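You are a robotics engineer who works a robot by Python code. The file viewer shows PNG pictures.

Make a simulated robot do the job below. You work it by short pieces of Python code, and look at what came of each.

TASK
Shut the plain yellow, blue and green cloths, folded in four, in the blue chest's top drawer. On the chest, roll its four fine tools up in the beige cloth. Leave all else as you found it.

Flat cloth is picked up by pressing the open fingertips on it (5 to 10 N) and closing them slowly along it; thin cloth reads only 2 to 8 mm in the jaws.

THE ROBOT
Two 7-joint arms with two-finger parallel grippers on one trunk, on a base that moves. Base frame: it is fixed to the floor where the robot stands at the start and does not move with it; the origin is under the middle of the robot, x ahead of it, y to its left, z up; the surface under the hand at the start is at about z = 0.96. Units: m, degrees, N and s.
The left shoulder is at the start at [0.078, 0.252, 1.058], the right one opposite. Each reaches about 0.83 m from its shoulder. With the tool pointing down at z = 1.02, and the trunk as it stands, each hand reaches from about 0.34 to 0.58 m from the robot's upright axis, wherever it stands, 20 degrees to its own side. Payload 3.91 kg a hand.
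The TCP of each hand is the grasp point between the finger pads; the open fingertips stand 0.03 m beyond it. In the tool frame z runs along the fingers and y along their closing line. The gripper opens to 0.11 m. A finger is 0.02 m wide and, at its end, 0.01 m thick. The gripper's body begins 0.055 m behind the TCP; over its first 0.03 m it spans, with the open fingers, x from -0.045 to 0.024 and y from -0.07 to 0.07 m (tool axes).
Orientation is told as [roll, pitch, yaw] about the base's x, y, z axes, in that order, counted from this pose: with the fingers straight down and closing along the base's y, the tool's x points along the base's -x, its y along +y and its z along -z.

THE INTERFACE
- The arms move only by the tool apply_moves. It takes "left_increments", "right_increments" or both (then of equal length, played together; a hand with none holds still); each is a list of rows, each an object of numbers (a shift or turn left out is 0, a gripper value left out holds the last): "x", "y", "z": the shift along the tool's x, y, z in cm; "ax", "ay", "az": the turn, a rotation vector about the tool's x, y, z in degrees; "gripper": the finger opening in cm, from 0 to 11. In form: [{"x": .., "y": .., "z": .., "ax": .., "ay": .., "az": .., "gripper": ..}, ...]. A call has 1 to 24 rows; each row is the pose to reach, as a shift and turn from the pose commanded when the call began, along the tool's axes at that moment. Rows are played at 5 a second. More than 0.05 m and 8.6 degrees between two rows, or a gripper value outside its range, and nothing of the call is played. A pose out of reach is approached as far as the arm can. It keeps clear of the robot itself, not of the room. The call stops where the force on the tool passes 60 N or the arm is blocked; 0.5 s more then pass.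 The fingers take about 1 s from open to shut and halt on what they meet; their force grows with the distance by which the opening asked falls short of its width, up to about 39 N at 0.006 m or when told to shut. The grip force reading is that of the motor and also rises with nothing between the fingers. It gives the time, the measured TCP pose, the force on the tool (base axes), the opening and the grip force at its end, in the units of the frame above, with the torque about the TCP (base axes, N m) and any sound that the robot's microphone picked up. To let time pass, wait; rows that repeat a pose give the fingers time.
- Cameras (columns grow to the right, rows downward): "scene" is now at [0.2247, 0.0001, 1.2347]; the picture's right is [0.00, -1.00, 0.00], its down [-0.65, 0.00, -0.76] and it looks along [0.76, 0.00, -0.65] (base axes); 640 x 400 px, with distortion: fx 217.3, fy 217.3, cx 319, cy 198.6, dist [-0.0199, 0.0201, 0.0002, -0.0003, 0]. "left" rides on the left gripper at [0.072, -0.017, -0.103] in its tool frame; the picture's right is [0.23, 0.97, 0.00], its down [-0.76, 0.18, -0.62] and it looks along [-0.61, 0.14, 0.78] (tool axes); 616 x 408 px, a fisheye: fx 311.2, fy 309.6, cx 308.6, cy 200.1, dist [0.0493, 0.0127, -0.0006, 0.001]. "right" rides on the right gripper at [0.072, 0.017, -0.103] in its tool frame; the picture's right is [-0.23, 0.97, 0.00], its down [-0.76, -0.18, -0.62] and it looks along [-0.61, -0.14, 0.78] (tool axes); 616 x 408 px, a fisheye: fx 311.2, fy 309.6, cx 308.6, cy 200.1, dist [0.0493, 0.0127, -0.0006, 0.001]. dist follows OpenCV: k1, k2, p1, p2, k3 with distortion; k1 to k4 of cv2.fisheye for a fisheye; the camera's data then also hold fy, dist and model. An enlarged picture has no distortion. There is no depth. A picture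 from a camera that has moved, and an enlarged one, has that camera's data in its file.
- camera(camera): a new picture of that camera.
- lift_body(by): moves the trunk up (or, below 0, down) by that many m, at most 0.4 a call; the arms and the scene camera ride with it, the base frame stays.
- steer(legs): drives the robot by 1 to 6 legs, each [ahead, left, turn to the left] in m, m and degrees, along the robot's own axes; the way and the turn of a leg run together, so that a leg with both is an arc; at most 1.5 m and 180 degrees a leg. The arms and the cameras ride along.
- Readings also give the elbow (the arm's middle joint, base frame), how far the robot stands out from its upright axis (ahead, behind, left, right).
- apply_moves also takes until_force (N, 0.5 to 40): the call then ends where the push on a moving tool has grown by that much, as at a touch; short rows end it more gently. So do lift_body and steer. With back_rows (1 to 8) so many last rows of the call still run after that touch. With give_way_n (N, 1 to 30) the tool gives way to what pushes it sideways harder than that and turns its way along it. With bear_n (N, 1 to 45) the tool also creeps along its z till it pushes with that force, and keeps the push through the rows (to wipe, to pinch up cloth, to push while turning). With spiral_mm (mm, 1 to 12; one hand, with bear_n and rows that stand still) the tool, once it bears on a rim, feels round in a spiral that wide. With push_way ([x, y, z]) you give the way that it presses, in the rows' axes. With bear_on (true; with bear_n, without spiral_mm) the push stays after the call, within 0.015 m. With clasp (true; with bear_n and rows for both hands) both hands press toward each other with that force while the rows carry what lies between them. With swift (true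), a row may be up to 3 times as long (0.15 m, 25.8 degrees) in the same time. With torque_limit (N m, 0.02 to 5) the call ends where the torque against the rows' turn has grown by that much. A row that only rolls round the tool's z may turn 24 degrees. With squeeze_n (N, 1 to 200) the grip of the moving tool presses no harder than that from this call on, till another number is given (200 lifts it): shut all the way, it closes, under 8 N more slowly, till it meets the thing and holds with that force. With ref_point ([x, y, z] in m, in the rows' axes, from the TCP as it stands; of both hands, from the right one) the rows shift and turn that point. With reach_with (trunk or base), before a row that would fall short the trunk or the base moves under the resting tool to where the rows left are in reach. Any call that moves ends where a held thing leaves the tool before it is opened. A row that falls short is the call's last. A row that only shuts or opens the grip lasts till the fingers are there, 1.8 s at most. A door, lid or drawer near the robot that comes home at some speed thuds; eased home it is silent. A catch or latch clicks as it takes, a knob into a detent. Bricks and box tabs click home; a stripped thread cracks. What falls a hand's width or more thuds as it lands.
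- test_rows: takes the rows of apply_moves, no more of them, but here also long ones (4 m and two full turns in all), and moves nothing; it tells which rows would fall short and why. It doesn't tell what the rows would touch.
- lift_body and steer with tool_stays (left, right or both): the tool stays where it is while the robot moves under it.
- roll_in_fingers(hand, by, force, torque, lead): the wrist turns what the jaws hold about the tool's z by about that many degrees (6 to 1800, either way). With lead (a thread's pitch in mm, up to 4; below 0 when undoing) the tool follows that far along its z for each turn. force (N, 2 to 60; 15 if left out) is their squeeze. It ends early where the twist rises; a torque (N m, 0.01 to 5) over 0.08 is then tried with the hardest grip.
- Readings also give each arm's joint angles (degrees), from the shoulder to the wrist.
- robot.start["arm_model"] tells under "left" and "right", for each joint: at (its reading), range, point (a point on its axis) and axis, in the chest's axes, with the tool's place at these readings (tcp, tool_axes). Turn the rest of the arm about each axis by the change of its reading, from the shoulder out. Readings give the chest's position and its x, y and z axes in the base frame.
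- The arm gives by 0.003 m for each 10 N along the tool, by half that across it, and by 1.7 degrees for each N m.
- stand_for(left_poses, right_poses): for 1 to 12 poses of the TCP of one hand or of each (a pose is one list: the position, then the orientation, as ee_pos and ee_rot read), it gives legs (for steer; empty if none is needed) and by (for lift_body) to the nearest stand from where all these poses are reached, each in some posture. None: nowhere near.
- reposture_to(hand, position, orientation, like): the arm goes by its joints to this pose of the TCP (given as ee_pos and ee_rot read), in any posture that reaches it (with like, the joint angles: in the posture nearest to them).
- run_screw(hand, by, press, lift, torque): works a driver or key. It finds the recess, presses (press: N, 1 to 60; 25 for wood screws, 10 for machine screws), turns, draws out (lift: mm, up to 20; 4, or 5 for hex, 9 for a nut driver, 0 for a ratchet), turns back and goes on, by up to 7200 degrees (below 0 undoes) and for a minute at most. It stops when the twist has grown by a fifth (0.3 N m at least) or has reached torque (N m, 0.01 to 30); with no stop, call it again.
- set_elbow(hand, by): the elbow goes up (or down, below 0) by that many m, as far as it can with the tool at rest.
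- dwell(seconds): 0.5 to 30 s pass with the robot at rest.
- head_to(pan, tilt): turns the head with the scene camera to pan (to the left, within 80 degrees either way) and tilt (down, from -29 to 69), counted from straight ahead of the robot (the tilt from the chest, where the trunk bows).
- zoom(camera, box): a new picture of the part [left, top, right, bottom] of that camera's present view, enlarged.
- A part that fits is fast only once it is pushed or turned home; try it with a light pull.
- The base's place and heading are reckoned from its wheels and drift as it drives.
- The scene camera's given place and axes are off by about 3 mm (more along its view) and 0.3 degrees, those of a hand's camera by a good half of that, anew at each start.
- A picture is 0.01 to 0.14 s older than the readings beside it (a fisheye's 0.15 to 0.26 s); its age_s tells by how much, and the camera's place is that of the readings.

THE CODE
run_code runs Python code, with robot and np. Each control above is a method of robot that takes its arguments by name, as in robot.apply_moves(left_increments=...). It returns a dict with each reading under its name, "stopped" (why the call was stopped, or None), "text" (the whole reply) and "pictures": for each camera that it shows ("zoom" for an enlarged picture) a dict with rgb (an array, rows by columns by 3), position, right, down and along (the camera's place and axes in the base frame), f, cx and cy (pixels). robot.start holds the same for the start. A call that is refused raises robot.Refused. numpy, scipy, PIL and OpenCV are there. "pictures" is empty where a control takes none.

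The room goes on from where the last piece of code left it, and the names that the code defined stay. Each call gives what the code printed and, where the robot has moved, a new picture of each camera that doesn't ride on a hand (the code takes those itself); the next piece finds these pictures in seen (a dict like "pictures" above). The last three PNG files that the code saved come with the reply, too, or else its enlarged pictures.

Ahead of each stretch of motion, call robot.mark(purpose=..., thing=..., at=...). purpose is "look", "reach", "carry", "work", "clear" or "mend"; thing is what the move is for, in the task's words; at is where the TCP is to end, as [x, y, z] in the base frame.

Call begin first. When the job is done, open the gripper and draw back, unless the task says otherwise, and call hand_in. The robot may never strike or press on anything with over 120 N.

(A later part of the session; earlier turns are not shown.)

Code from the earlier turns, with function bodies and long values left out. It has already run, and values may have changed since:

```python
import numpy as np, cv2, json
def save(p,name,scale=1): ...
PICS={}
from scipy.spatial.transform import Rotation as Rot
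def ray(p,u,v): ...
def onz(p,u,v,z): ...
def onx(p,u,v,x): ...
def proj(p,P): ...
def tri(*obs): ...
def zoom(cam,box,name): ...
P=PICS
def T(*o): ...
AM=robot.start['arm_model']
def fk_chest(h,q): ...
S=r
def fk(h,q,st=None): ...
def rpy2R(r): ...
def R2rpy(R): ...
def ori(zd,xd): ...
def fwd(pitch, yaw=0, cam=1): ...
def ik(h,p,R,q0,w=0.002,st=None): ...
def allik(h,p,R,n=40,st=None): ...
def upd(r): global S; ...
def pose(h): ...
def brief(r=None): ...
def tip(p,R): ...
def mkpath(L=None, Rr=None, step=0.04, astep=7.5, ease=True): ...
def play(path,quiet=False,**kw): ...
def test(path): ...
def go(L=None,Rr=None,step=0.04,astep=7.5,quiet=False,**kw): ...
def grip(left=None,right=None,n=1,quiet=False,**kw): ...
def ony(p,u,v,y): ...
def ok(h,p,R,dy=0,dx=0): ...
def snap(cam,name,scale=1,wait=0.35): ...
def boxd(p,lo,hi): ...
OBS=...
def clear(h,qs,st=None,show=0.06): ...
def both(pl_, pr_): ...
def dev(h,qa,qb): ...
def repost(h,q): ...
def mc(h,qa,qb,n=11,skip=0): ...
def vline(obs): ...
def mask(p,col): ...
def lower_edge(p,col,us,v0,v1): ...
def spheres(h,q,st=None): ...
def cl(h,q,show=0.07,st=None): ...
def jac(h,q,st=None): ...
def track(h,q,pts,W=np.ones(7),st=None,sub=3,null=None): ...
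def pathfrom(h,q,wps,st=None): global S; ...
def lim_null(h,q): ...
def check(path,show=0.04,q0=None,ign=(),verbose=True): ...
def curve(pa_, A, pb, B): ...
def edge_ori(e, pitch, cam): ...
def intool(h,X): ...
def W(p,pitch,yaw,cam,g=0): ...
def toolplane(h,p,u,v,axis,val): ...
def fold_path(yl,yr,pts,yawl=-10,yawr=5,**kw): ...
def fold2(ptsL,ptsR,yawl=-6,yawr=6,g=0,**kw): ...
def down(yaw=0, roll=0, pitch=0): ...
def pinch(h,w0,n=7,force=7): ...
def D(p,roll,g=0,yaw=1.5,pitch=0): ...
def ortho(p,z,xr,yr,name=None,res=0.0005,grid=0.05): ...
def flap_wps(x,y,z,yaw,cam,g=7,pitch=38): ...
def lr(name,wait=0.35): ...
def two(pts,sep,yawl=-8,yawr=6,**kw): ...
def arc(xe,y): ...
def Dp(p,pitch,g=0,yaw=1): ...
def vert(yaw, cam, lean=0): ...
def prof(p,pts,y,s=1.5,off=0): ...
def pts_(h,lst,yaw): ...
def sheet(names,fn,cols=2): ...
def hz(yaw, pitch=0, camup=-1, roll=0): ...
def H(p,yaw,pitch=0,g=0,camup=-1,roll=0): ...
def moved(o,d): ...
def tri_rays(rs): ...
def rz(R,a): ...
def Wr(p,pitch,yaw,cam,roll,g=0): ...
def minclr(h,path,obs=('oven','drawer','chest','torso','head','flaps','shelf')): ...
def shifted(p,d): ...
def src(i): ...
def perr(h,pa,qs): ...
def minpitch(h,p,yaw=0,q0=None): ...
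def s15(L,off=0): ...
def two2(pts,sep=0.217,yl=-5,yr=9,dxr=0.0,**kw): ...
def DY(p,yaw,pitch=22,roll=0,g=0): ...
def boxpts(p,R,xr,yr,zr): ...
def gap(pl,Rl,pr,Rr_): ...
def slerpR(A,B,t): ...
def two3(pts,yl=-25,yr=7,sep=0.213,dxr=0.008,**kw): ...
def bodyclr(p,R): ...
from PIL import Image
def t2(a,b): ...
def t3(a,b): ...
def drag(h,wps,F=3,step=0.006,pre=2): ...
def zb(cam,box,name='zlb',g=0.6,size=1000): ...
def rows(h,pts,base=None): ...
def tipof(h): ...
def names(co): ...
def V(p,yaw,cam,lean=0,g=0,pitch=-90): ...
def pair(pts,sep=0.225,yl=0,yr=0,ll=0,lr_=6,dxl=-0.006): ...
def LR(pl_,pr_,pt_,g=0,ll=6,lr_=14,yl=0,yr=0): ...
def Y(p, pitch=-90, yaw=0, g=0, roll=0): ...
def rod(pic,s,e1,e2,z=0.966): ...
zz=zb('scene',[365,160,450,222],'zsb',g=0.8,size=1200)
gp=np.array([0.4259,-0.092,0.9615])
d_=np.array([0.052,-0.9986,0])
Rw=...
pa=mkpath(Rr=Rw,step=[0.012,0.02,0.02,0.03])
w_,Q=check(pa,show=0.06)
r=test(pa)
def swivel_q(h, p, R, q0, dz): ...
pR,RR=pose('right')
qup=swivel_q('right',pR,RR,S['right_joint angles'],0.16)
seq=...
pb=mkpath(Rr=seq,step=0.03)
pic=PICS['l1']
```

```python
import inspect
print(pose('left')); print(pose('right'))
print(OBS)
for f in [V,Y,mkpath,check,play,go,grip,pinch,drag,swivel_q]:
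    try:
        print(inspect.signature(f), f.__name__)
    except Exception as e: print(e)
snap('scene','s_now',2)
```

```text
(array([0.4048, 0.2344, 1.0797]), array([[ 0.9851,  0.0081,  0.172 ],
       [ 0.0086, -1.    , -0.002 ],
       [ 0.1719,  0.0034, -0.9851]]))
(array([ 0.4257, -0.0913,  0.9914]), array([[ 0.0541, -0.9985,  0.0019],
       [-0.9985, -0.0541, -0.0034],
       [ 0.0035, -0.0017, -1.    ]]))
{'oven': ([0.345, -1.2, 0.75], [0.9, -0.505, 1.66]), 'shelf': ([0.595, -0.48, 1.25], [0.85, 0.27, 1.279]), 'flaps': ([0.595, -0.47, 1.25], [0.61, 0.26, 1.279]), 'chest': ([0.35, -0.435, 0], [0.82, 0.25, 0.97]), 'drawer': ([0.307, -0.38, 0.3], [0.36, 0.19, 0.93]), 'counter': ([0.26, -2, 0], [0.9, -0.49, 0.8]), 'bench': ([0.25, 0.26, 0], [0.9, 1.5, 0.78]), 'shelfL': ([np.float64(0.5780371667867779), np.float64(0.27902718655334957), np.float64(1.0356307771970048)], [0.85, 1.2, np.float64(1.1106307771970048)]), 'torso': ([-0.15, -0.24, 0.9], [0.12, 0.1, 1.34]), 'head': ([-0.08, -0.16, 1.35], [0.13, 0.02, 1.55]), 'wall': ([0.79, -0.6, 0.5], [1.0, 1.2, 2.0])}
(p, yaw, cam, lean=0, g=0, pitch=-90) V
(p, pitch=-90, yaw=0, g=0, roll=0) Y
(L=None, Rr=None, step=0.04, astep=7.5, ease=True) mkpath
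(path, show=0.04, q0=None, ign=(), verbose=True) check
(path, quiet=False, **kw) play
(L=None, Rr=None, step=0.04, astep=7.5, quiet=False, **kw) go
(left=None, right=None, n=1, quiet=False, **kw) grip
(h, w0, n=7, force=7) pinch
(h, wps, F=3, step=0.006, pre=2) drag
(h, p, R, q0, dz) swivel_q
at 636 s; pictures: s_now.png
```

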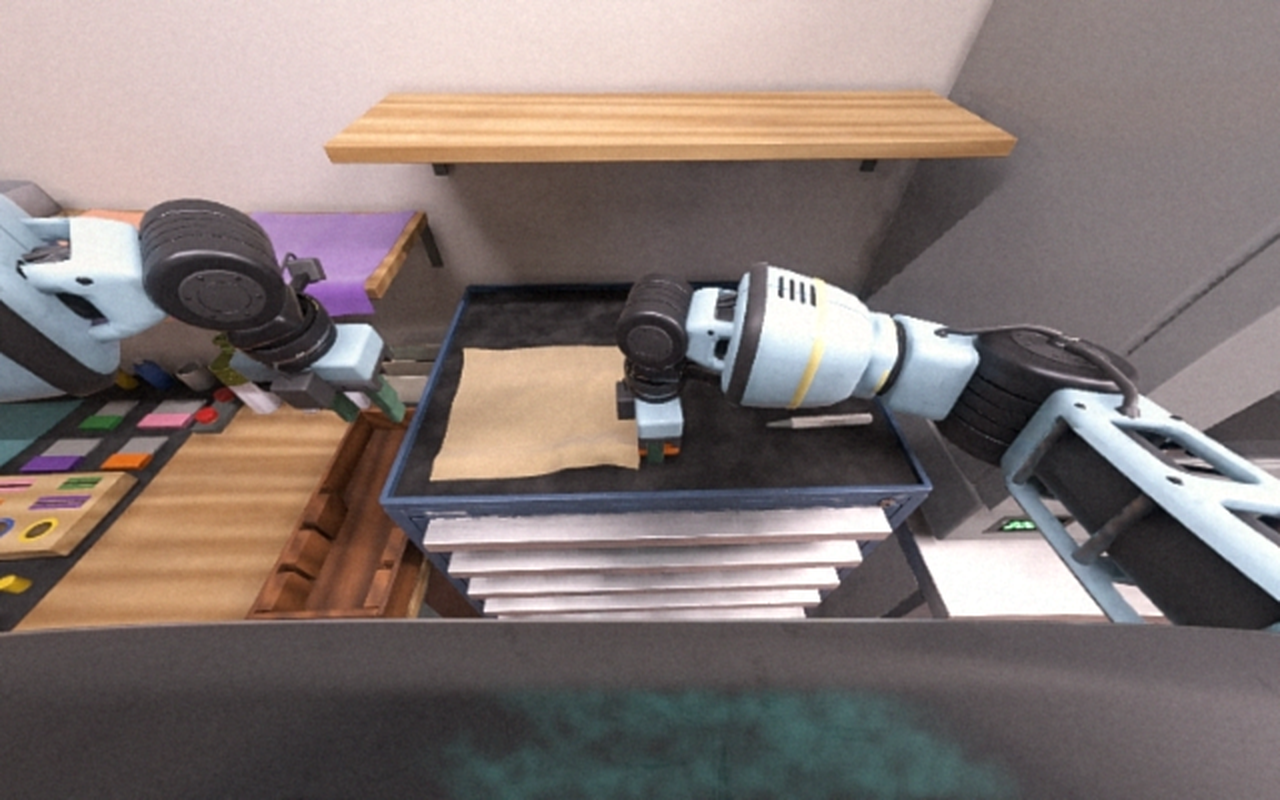

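```python
def stsh(dy,dx=0):
    st=dict(S);st['chest position']=list(np.array(S['chest position'])+[dx,dy,0]);return st
def simstep(dy,dx=0):
    # state after a base shift with both tools staying
    st=stsh(dy,dx)
    for h in ('left','right'):
        p,R=pose(h)
        pts=[(p-np.array([dx,dy,0])*t,R,0) for t in np.linspace(0.1,1,10)]
        st[h+'_joint angles']=list(track(h,S[h+'_joint angles'],pts,null=lim_null)[-1])
    return st
def simcheck(st,L=None,Rr=None,show=0.07,step=0.03,dy=0,dx=0):
    global S,OBS
    keep,ko=S,OBS; S=dict(st); OBS=dict(OBS)
    for k in('torso','head'): OBS[k]=(list(np.array(ko[k][0])+[dx,dy,0]),list(np.array(ko[k][1])+[dx,dy,0]))
    try:
        pa=mkpath(L,Rr,step=step); w,Q=check(pa,show=show); st2=dict(S)
        for h in Q:
            st2[h+'_joint angles']=list(Q[h]); st2[h+'_ee_pos']=pa[h][-1][0]; st2[h+'_ee_rot']=R2rpy(pa[h][-1][1])
    finally: S,OBS=keep,ko
    return st2
for dy in (0.09,0.13):
    print('=== dy',dy)
    st=simstep(dy); print(np.round(st['left_joint angles']),np.round(st['right_joint angles']))
    st=simcheck(st,Rr=Rw+[V([0.464,0.03,0.995],2.5,-1),V([0.464,0.04,0.963],2.5,-1)],dy=dy)
    st1=simcheck(st,Rr=[V([0.464,0.03,1.0],2.5,-1),V([0.475,-0.33,1.0],3,-1),V([0.475,-0.33,0.962],3,-1)],dy=dy)
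    st1=simcheck(st,Rr=[V([0.464,0.03,1.0],2.5,-1),V([0.63,-0.29,1.0],3,-1,pitch=-72),V([0.64,-0.30,0.962],3,-1,pitch=-72)],dy=dy)
    st1=simcheck(st,Rr=[V([0.464,0.03,1.0],2.5,-1),V([0.53,-0.105,1.0],91,-1),V([0.53,-0.105,0.962],91,-1)],dy=dy)
```

```text
=== dy 0.09
[ 116.   49. -111.  121.   88.  -75. -109.] [ 83.  30. -85. 102.  77. -91. -22.]
right 15 rows; end q [ 85.   6. -86.  77.  78. -90. -22.] elbow [ 0.332 -0.239  1.189] err 0.0 min|j6| 89.0 max j4 106.0 {'oven': (0.046, 'fore', 4), 'chest': (0.067, 'body', 0)}
right 16 rows; end q [ 83.  55. -82.  93.  81. -86. -56.] elbow [ 0.212 -0.49   1.207] err 0.0 min|j6| 86.0 max j4 97.0 {'oven': (0.018, 'fore', 13), 'chest': (0.066, 'body', 15)}
right 16 rows; end q [ 85.  37. -82.  63.  73. -69. -66.] elbow [ 0.283 -0.409  1.199] err 0.0 min|j6| 69.0 max j4 88.0 {'oven': (0.039, 'fore', 13), 'shelf': (0.004, 'wrist', 13), 'flaps': (0.004, 'wrist', 13), 'chest': (0.047, 'body', 15)}
right 16 rows; end q [  88.   22.  -88.   75.   82.  -86. -128.] elbow [ 0.32  -0.33   1.205] err 0.0 min|j6| 86.0 max j4 82.0 {'shelf': (0.024, 'wrist', 13), 'flaps': (0.024, 'wrist', 13), 'chest': (0.066, 'body', 15)}
=== dy 0.13
[ 116.   43. -109.  119.   88.  -75. -103.] [ 83.  36. -84. 105.  78. -90. -25.]
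right 15 rows; end q [ 85.  13. -86.  83.  78. -90. -23.] elbow [ 0.329 -0.238  1.189] err 0.0 min|j6| 88.0 max j4 107.0 {'oven': (0.066, 'fore', 4), 'chest': (0.067, 'body', 0)}
right 16 rows; end q [ 83.  59. -82.  90.  82. -85. -62.] elbow [ 0.198 -0.462  1.211] err 0.0 min|j6| 85.0 max j4 98.0 {'oven': (0.036, 'fore', 13), 'chest': (0.066, 'body', 15)}
right 16 rows; end q [ 84.  39. -81.  60.  75. -68. -71.] elbow [ 0.275 -0.382  1.199] err 0.0 min|j6| 68.0 max j4 91.0 {'oven': (0.062, 'fore', 13), 'shelf': (0.004, 'wrist', 13), 'flaps': (0.004, 'wrist', 13), 'chest': (0.047, 'body', 15)}
right 16 rows; end q [  88.   27.  -87.   77.   82.  -86. -131.] elbow [ 0.31  -0.32   1.206] err 0.0 min|j6| 86.0 max j4 87.0 {'shelf': (0.024, 'wrist', 13), 'flaps': (0.024, 'wrist', 13), 'chest': (0.066, 'body', 15)}
at 636 s; pictures: none, as the robot has not moved
```

```python
print([k for k in P if k.startswith('s')][:20])
for n in ('s0','s3'):
    im=Image.fromarray((np.clip(P[n]['rgb']/255.,0,1)**0.7*255).astype(np.uint8)).resize((1280,800),Image.LANCZOS); im.save('old_'+n+'.png')
    print(n,P[n]['position'],P[n]['along'])
print(robot.start['stands out'])
```

```text
['s0', 's1', 's2', 's3', 's4', 's5', 's6', 's7', 's8', 's9', 's10', 's11', 's12', 's18', 's22', 's23', 's26', 's30', 's41', 's16']
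s0 [ 0.0931 -0.0709  1.4388] [ 0.6698  0.0009 -0.7426]
s3 [ 0.094  -0.0709  1.4382] [ 0.6698  0.0009 -0.7426]
[0.43, 0.31, 0.43, 0.58]
at 636 s; pictures: old_s0.png, old_s3.png
```

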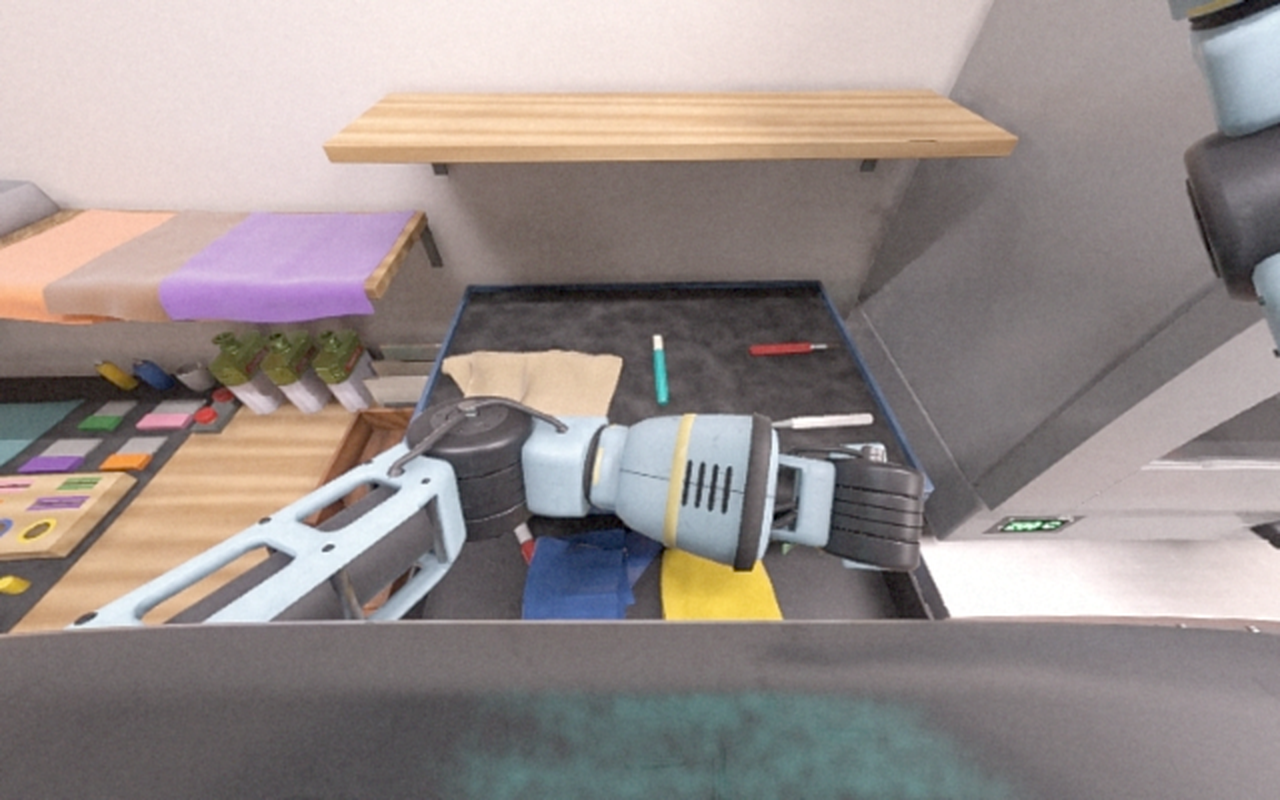

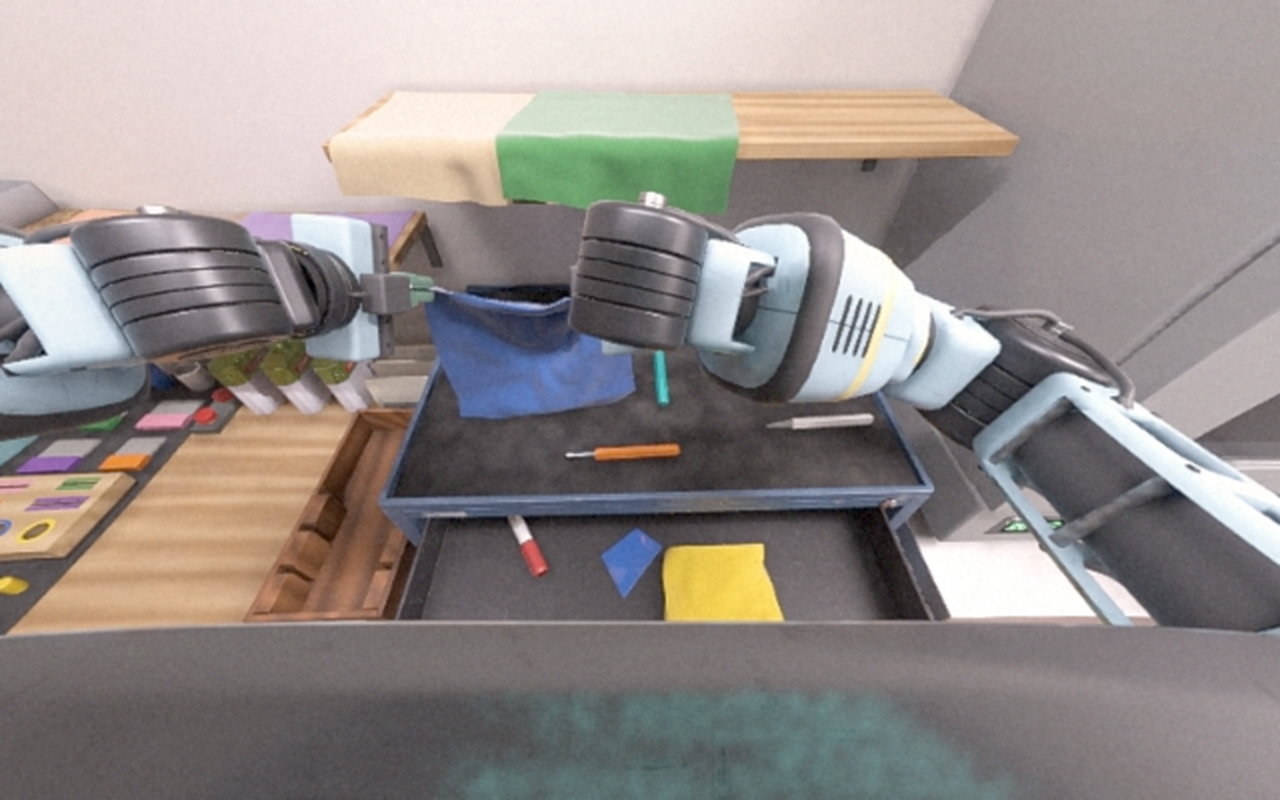

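```python
snap('left','l_floor',2)
im=Image.fromarray((np.clip(P['l_floor']['rgb']/255.,0,1)**0.55*255).astype(np.uint8)).resize((1232,816),Image.LANCZOS); im.save('l_floor.png')
print(P['l_floor']['position'],P['l_floor']['along'])
for p in [(0.25,0.33,0.0),(0.25,0.33,0.3),(0.0,0.25,0.3),(0.24,0.34,0.78),(0.2,0.2,0.3)]: print(p,(proj(P['l_floor'],np.array([p]))*2).round())
```

```text
[0.4579 0.2519 1.1936] [-0.4628 -0.1476 -0.8742]
(0.25, 0.33, 0.0) [[525. 182.]]
(0.25, 0.33, 0.3) [[505. 215.]]
(0.0, 0.25, 0.3) [[529. 375.]]
(0.24, 0.34, 0.78) [[412. 361.]]
(0.2, 0.2, 0.3) [[586. 264.]]
at 636 s; pictures: l_floor.png
```

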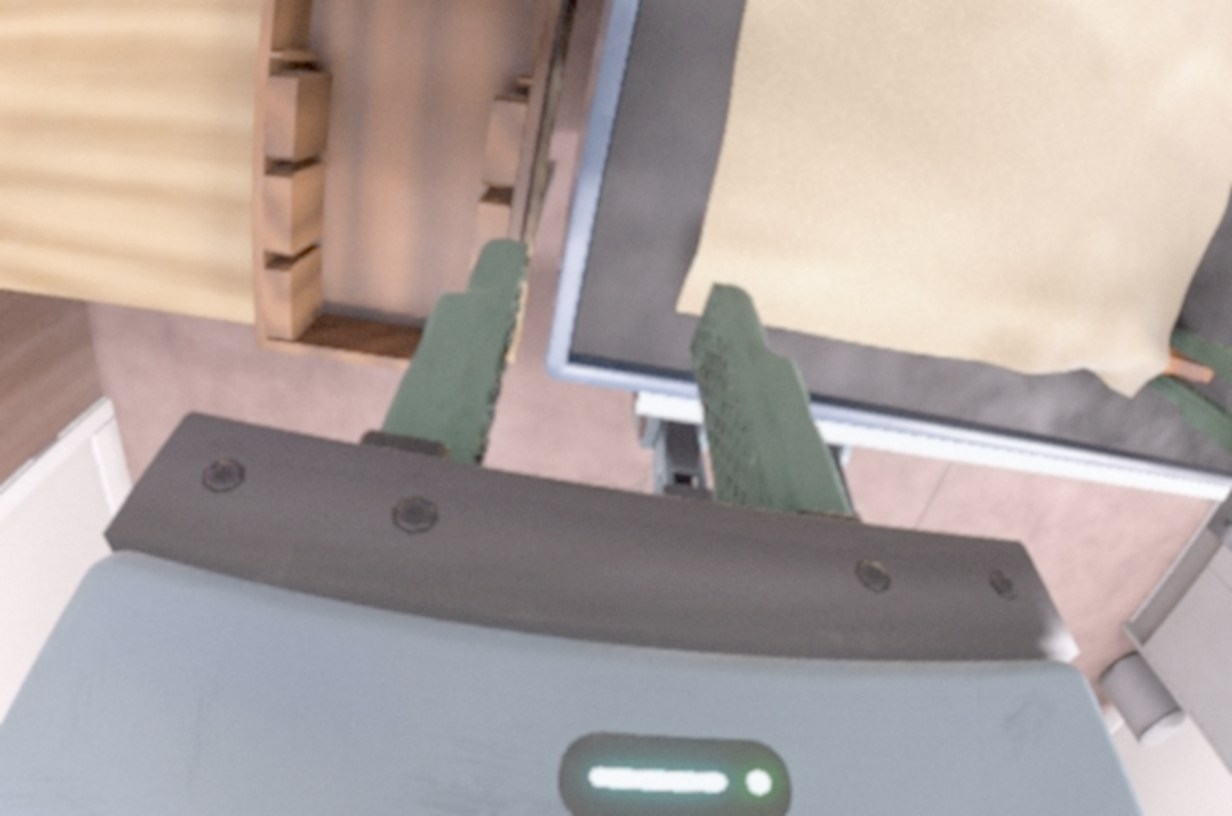

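```python
robot.mark(purpose='carry',thing='orange fine tool',at=S['right_ee_pos'])
r=upd(robot.steer(legs=[[0,0.13,0]],tool_stays='both')); brief()
snap('scene','s_b1',2)
```

```text
t 638.8 stopped: None base [-0.0018, 0.0534, 0.2] chest [-0.0156, 0.0541, 1.261] out [0.48, 0.28, 0.53, 0.49]
  L [0.4039 0.2306 1.0798] tip [0.4091 0.2305 1.0503] z [ 0.17 -0.   -0.98] x [0.98 0.01 0.17] w 0.0431 gf 0.2 F [0.5, -0.8, 0.1]
     q [114.3, 42.8, -108.5, 119.5, 87.7, -75.4, -103.4] elb [0.2581, 0.5129, 1.326]
  R [ 0.4262 -0.0956  0.9914] tip [ 0.4261 -0.0958  0.9614] z [-0.   -0.01 -1.  ] x [ 0.06 -1.    0.01] w 0.0139 gf 19.2 F [0.2, 0.4, -0.5]
     q [81.9, 35.8, -83.4, 104.1, 77.2, -90.9, -25.6] elb [0.2828, -0.3669, 1.1852]
  ! stops so far: 1
at 639 s; pictures: scene, s_b1.png
```

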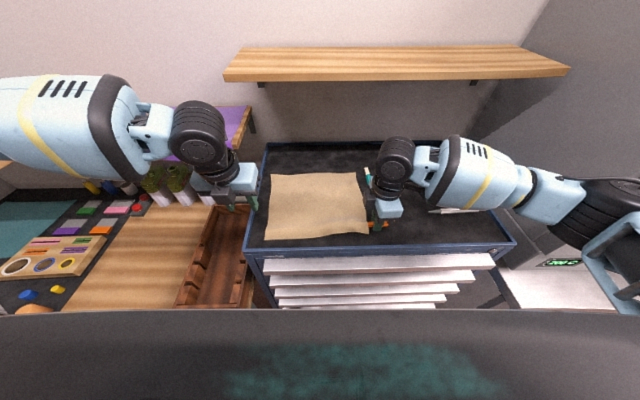

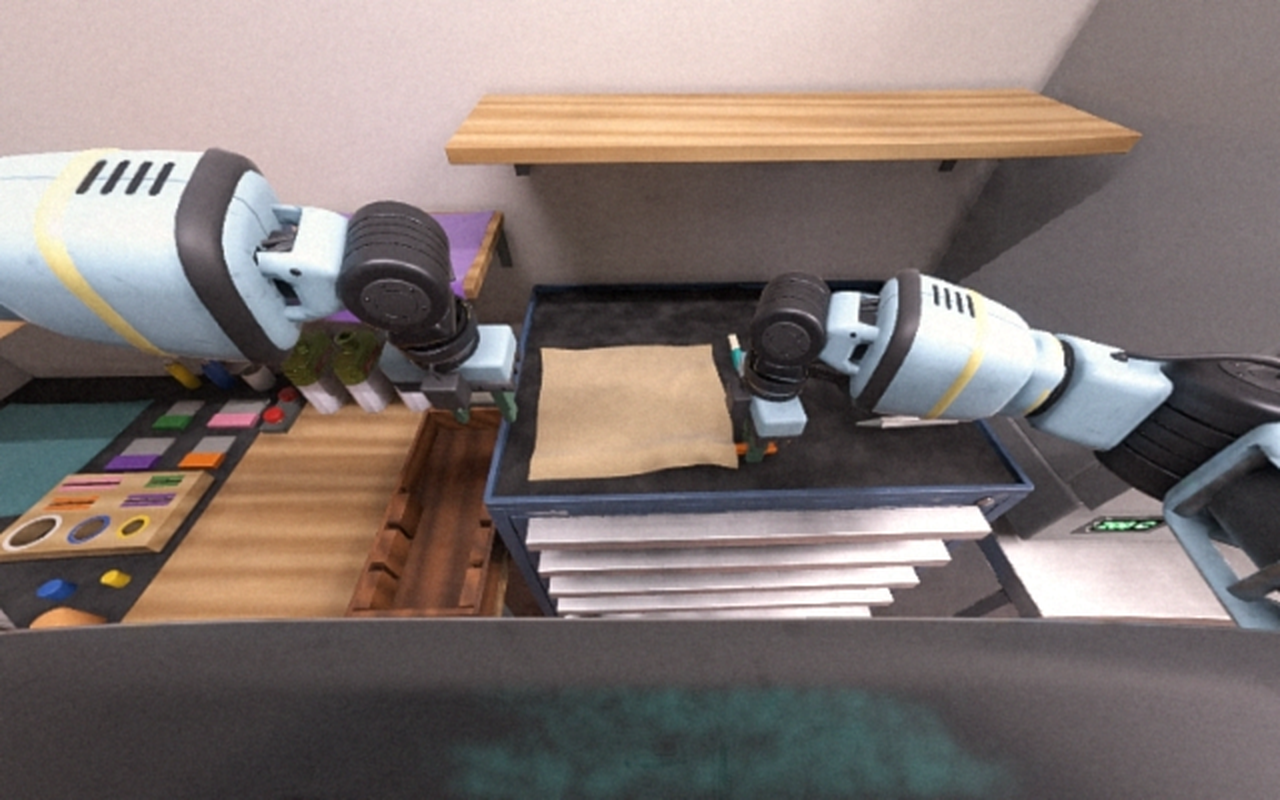

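```python
for k in('torso','head'): OBS[k]=(list(np.array(OBS[k][0])+[0,0.125,0]),list(np.array(OBS[k][1])+[0,0.125,0]))
a=ortho(P['s_now'],0.958,(0.33,0.70),(-0.48,0.28),None,0.0007)
b=ortho(P['s_b1'],0.958,(0.33,0.70),(-0.48,0.28),None,0.0007)
print(type(a))
ortho(P['s_now'],0.958,(0.33,0.70),(-0.48,0.28),'oa',0.0007); ortho(P['s_b1'],0.958,(0.33,0.70),(-0.48,0.28),'ob',0.0007)
import os
A_=np.array(Image.open('oa.png'));B_=np.array(Image.open('ob.png'));os.remove('oa.png');os.remove('ob.png')
Image.fromarray(np.vstack([A_,B_])).save('oab.png')
```

```text
<class 'numpy.ndarray'>
at 639 s; pictures: oab.png
```

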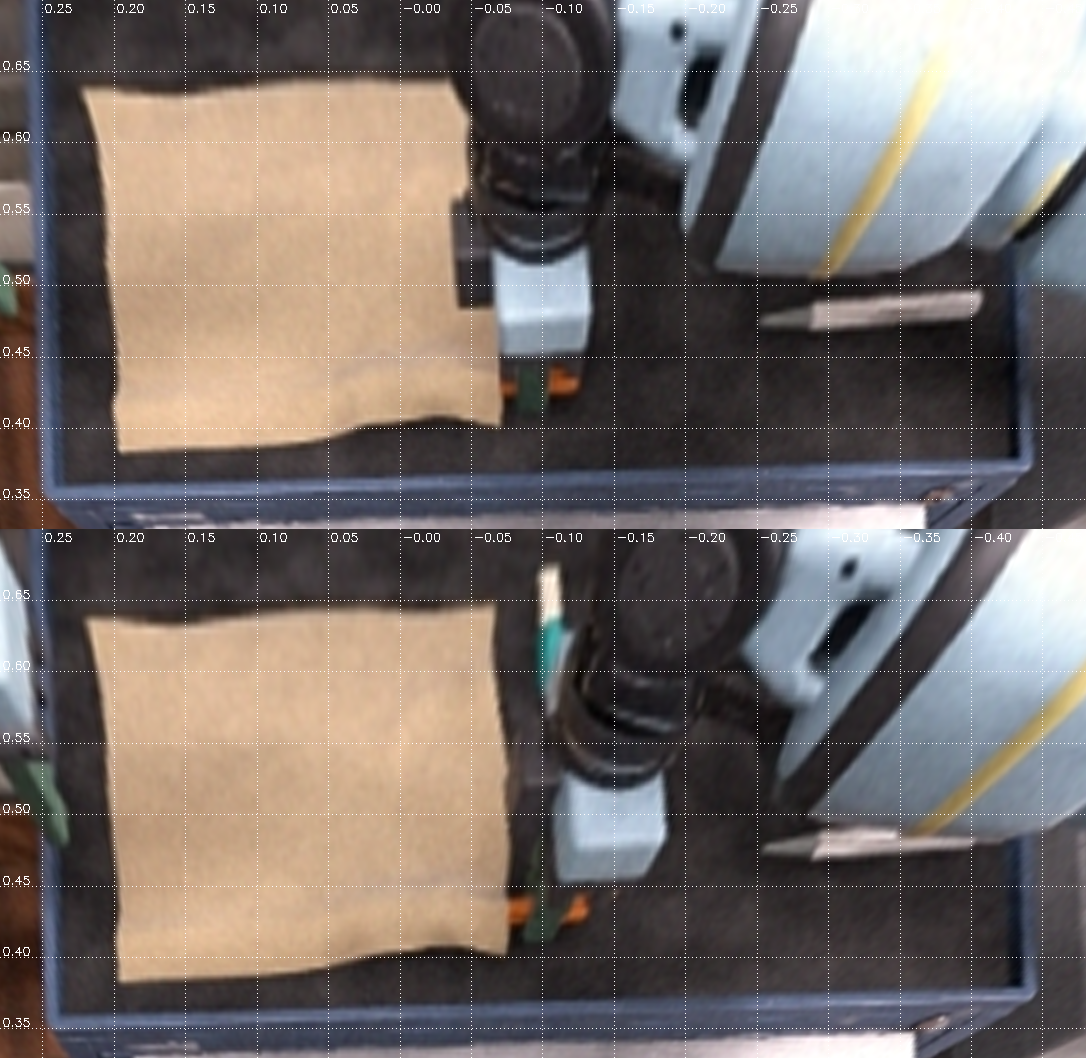

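```python
t0=tipof('right'); d=np.array([0.052,-0.9986,0])
Rw=[V(t0+d*0.02+[0,0,0.002],3,-1),V(t0+d*0.098+[0,0,0.003],3,-1),V(t0+d*0.106+[0.006,0,0.028],3,-1),V([0.447,-0.145,1.005],3,-1)]
pa=mkpath(Rr=Rw,step=[0.012,0.02,0.02,0.03]); w_,Q=check(pa,show=0.07); r=test(pa)
robot.mark(purpose='carry',thing='orange fine tool',at=list(Rw[-1][0]))
if w_>0.02: play(pa)
lr('c1'); snap('scene','s_b2',2)
```

```text
right 10 rows; end q [ 86.  42. -81. 103.  82. -94. -33.] elbow [ 0.269 -0.397  1.21 ] err 0.0 min|j6| 89.0 max j4 106.0 {'oven': (0.065, 'fore', 6), 'chest': (0.066, 'body', 0)}
10 rows: every row is in reach
t 641.3 stopped: None base [-0.0018, 0.0536, 0.2] chest [-0.0158, 0.0546, 1.2611] out [0.5, 0.28, 0.53, 0.52]
  L [0.4039 0.2311 1.0798] tip [0.4091 0.231  1.0503] z [ 0.17 -0.   -0.98] x [0.98 0.01 0.17] w 0.0431 gf 0.1 F [0.6, -0.6, -0.1]
     q [114.3, 42.8, -108.5, 119.4, 87.7, -75.4, -103.5] elb [0.2581, 0.5129, 1.326]
  R [ 0.4471 -0.1443  1.0356] tip [ 0.4471 -0.1442  1.0056] z [-0.  0. -1.] x [ 0.05 -1.   -0.  ] w 0.0139 gf 18.9 F [0.3, 0.1, -0.9]
     q [85.8, 41.6, -80.4, 102.6, 82.1, -93.6, -33.1] elb [0.268, -0.396, 1.2099]
  ! right joints allow a turn about the tool's z of: [210.0, -140.0]
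  ! stops so far: 1
at 641 s; pictures: scene, lrc1.png, s_b2.png
```

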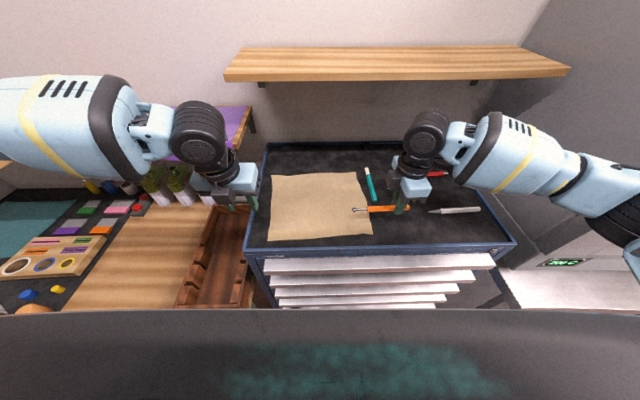

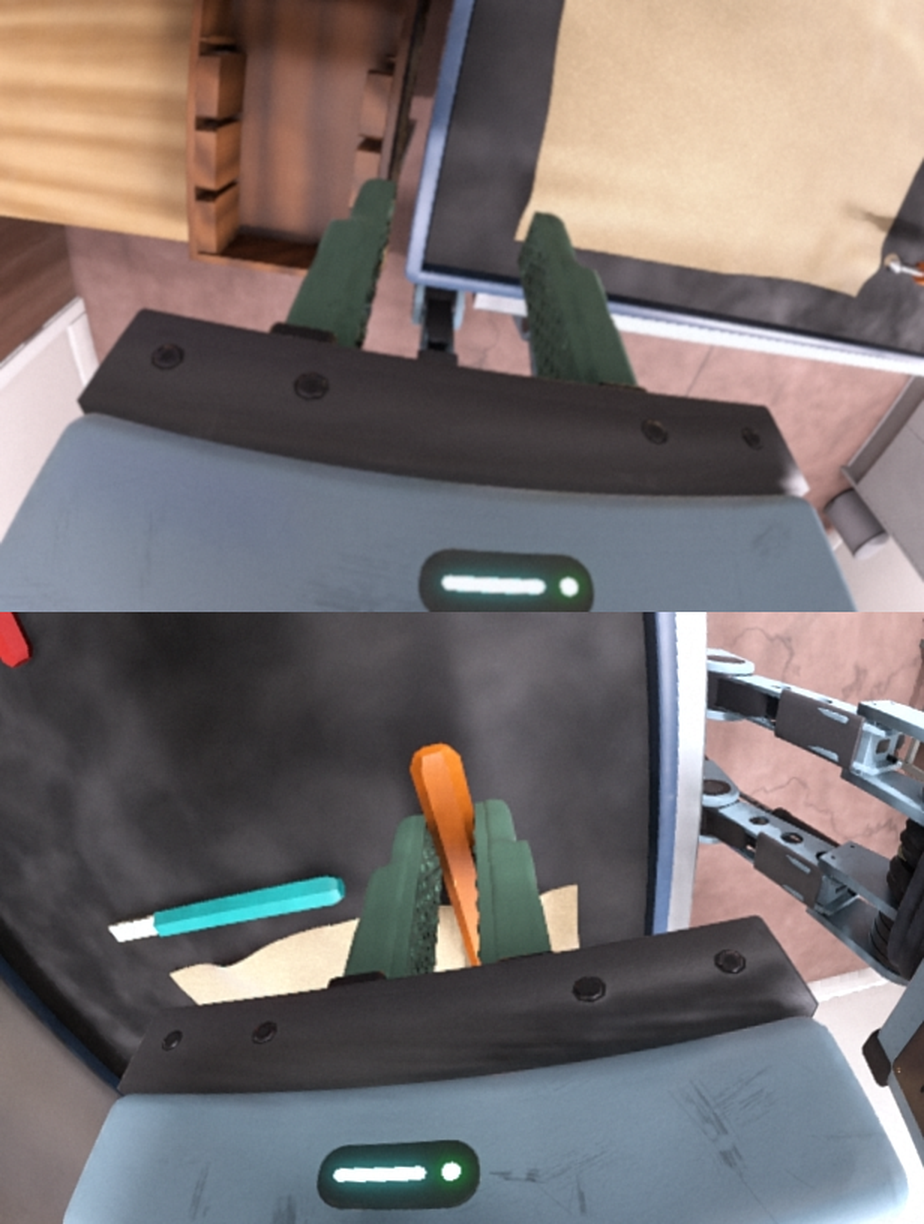

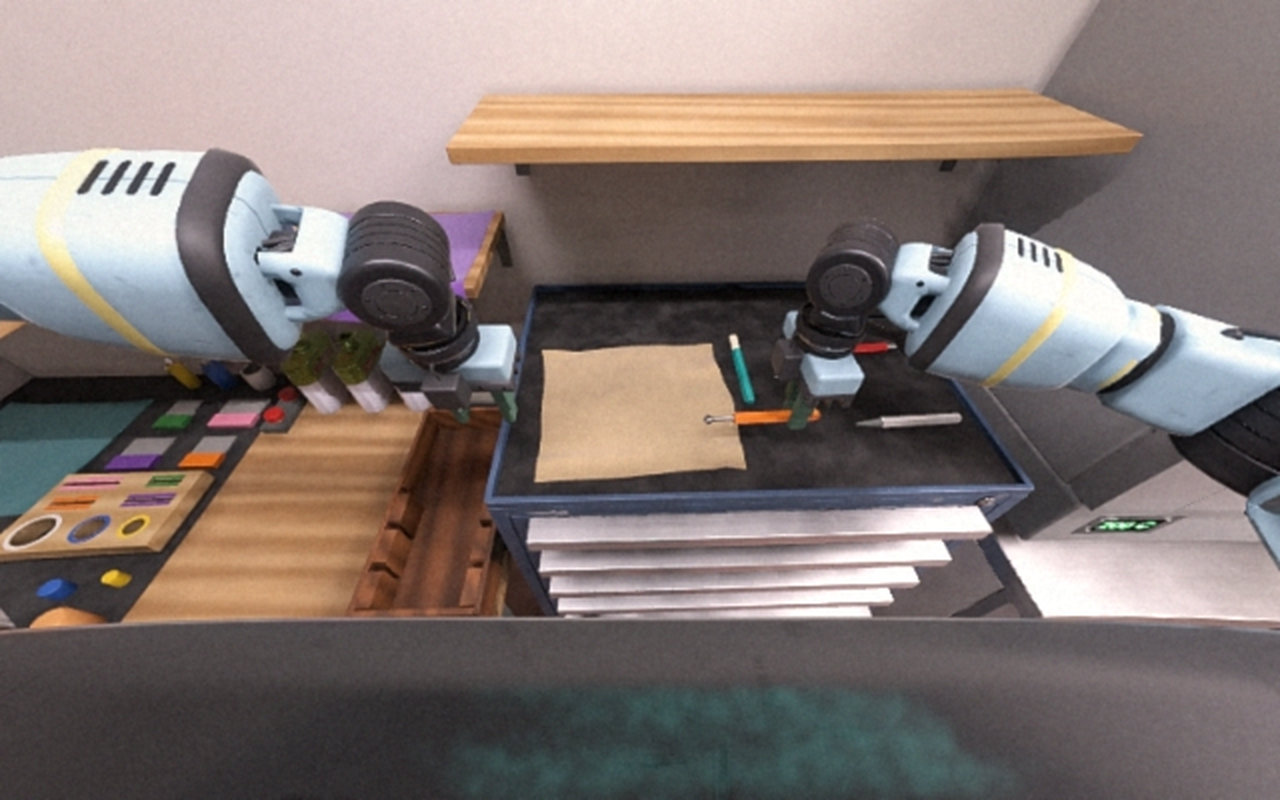

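```python
z1=zb('scene',[250,150,390,250],'zs1',g=0.8,size=1120)
ortho(z1,0.958,(0.35,0.68),(-0.14,0.26),'oa',0.0004)
z2=zb('right',[60,150,260,250],'zr1',g=0.8,size=1000)
z3=zb('scene',[400,160,500,225],'zs2',g=0.7,size=1000)
os.remove('zs1.png')
```

```text
at 641 s; pictures: oa.png, zr1.png, zs2.png
```

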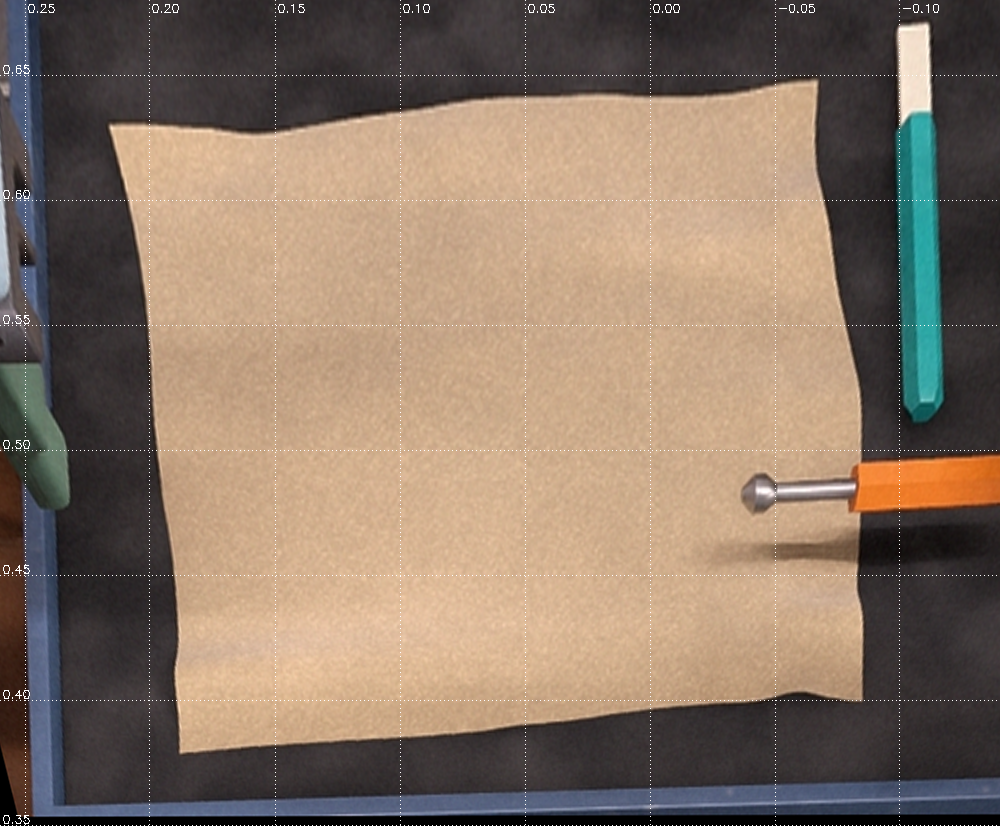

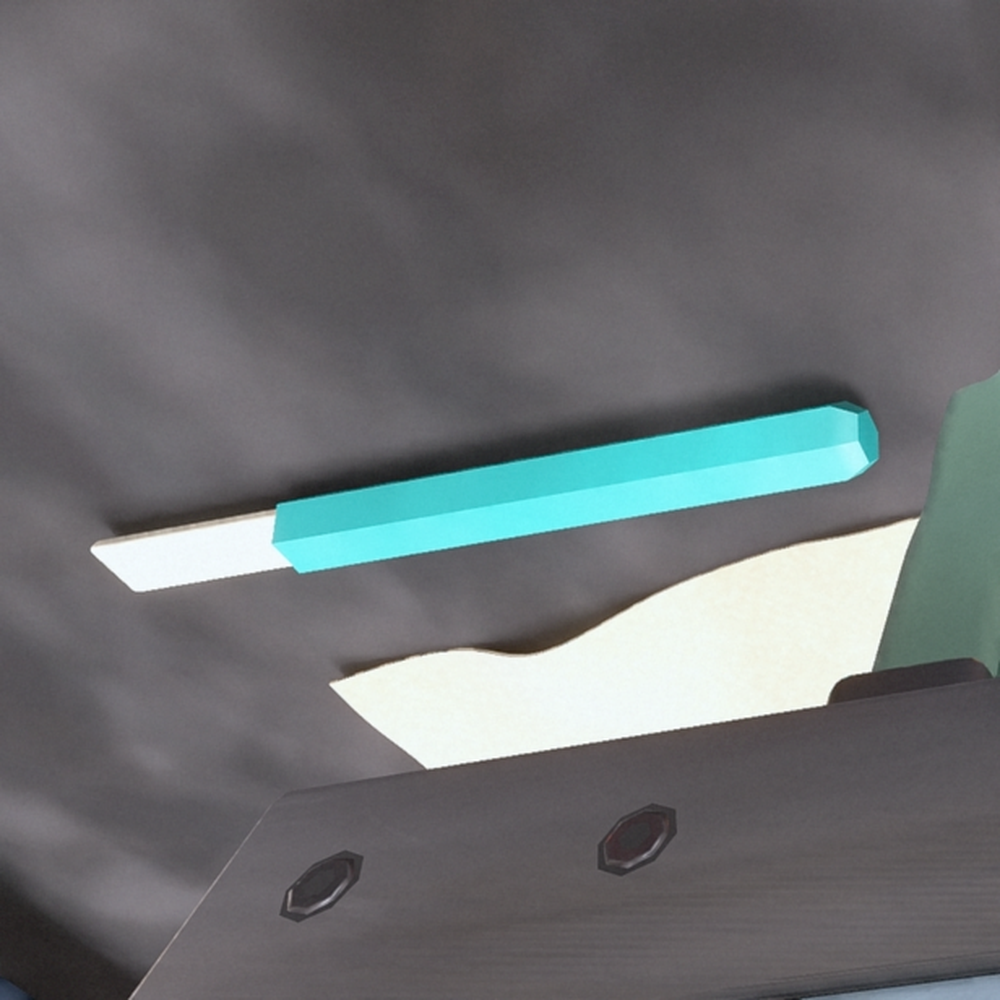

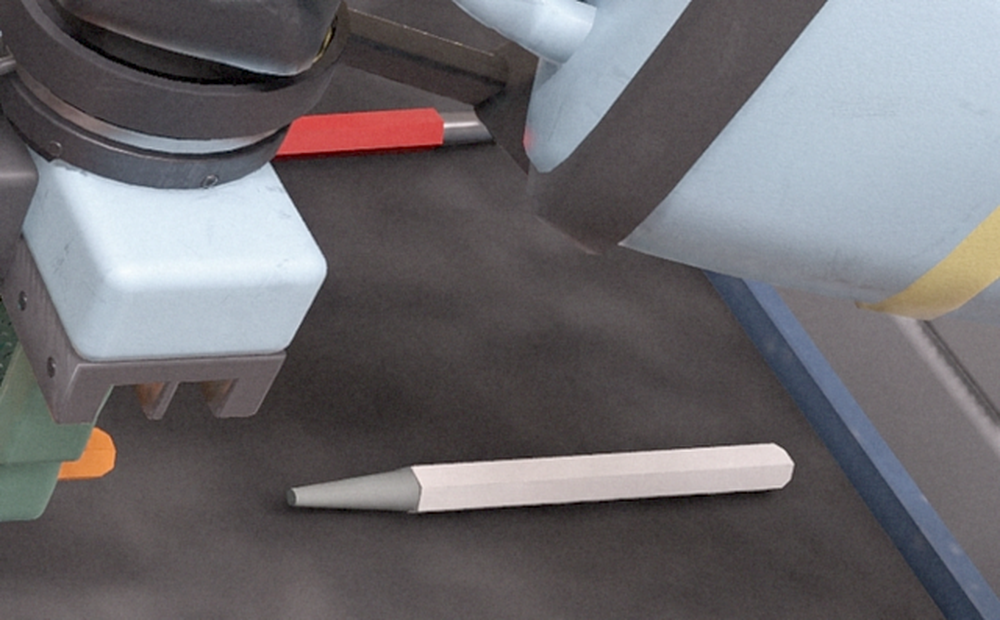

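```python
zz=P['zr1'];s_=zz['scale']
t_=rod(zz,s_,[(828,402),(280,503)],[(845,482),(300,573)],z=0.965)
print('teal end',onz(zz,875/s_,440/s_,0.965),'tip',onz(zz,112/s_,566/s_,0.965))
zz=P['zs2'];s_=zz['scale']
w2_=rod(zz,s_,[(770,444),(414,466)],[(778,488),(418,513)],z=0.965)
print('white end',onz(zz,794/s_,468/s_,0.965),'tip',onz(zz,290/s_,497/s_,0.965))
AX=4.0
def onrod(u,y): return np.array([0.4655+u-(y-0.060)*np.tan(np.radians(AX)),y])
g1=onrod(0,0.028)
Rw=[V([0.462,-0.03,1.0],AX,-1),V([*g1,0.98],AX,-1),V([*g1,0.9642],AX,-1)]
pa=mkpath(Rr=Rw,step=[0.04,0.03,0.009]); w_,Q=check(pa,show=0.07); r=test(pa)
robot.mark(purpose='carry',thing='orange fine tool',at=list(Rw[-1][0]))
if w_>0.02: play(pa)
lr('c2')
```

```text
from [ 0.5168 -0.1047] to [ 0.6258 -0.1016] heading 1.6 width 0.0166
teal end [ 0.5099 -0.1041  0.965 ] tip [ 0.6636 -0.1014  0.965 ]
from [ 0.4806 -0.3971] to [ 0.4714 -0.2873] heading 94.8 width 0.0168
white end [ 0.4798 -0.4027  0.965 ] tip [ 0.4684 -0.2492  0.965 ]
right 8 rows; end q [ 84.  14. -84.  83.  77. -91. -26.] elbow [ 0.327 -0.247  1.187] err 0.0 min|j6| 91.0 max j4 101.0 {'chest': (0.068, 'body', 7)}
8 rows: every row is in reach
t 643.3 stopped: None base [-0.0018, 0.0536, 0.2] chest [-0.0159, 0.0551, 1.2614] out [0.52, 0.28, 0.53, 0.37]
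  L [0.4041 0.2312 1.0797] tip [0.4093 0.2311 1.0502] z [ 0.17 -0.   -0.98] x [0.98 0.01 0.17] w 0.0431 gf 0.1 F [0.6, -0.6, -0.1]
     q [114.2, 42.8, -108.6, 119.4, 87.7, -75.3, -103.5] elb [0.258, 0.5131, 1.3268]
  R [0.4679 0.0283 0.9934] tip [0.468  0.0282 0.9634] z [ 0. -0. -1.] x [ 0.06 -1.    0.  ] w 0.0139 gf 18.9 F [0.5, 0.6, -0.6]
     q [84.1, 13.6, -84.4, 82.5, 76.7, -90.8, -25.4] elb [0.327, -0.246, 1.1858]
  ! right joints allow a turn about the tool's z of: [210.0, -140.0]
  ! stops so far: 1
at 643 s; pictures: scene, lrc2.png
```

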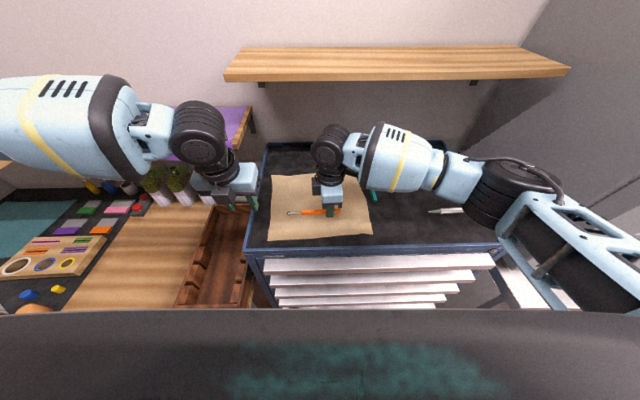

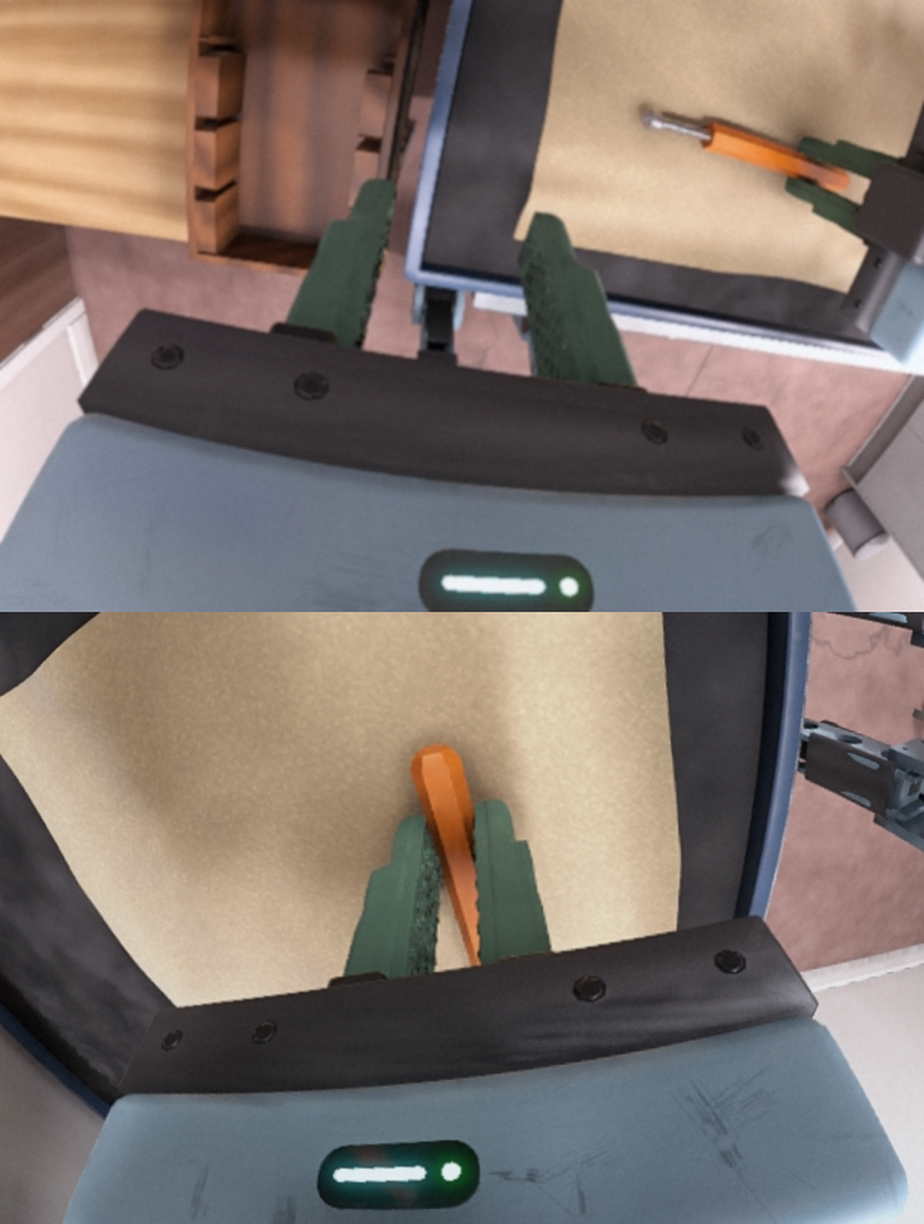

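```python
robot.mark(purpose='clear',thing='orange fine tool',at=list(V([*g1,0.99],AX,-1)[0]))
grip(right=2.6,quiet=True)
Rw=[V([*g1,0.992],AX,-1,0,2.6),V([0.505,-0.04,1.005],48,-1,-3,2.8),V([0.546,-0.1045,0.988],91.6,-1,-6,2.8)]
pa=mkpath(Rr=Rw,step=[0.02,0.04,0.04],astep=8); w_,Q=check(pa,show=0.07); r=test(pa)
robot.mark(purpose='reach',thing='teal fine tool',at=list(Rw[-1][0]))
if w_>0.015: play(pa)
lr('c3')
```

```text
right 14 rows; end q [  90.   28.  -87.   80.   79.  -84. -130.] elbow [ 0.309 -0.327  1.219] err 0.0 min|j6| 84.0 max j4 84.0 {'shelf': (0.036, 'wrist', 13), 'flaps': (0.036, 'wrist', 13)}
14 rows: every row is in reach
t 647.1 stopped: None base [-0.0017, 0.0536, 0.2] chest [-0.0155, 0.055, 1.2611] out [0.63, 0.28, 0.53, 0.45]
  L [0.4041 0.2312 1.0797] tip [0.4093 0.2311 1.0502] z [ 0.17 -0.   -0.98] x [0.98 0.01 0.17] w 0.0431 gf 0.2 F [0.5, -0.6, -0.1]
     q [114.4, 42.8, -108.5, 119.5, 87.7, -75.4, -103.4] elb [0.2578, 0.5129, 1.326]
  R [ 0.5419 -0.106   1.0179] tip [ 0.5449 -0.1059  0.9881] z [ 0.1   0.   -0.99] x [0.99 0.03 0.1 ] w 0.0288 gf 0.1 F [0.4, -0.1, -0.2]
     q [89.0, 28.5, -85.7, 80.2, 78.3, -85.2, -129.7] elb [0.309, -0.3289, 1.216]
  ! right joints allow a turn about the tool's z of: [320.0, -40.0]
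  ! stops so far: 1
at 647 s; pictures: scene, lrc3.png
```

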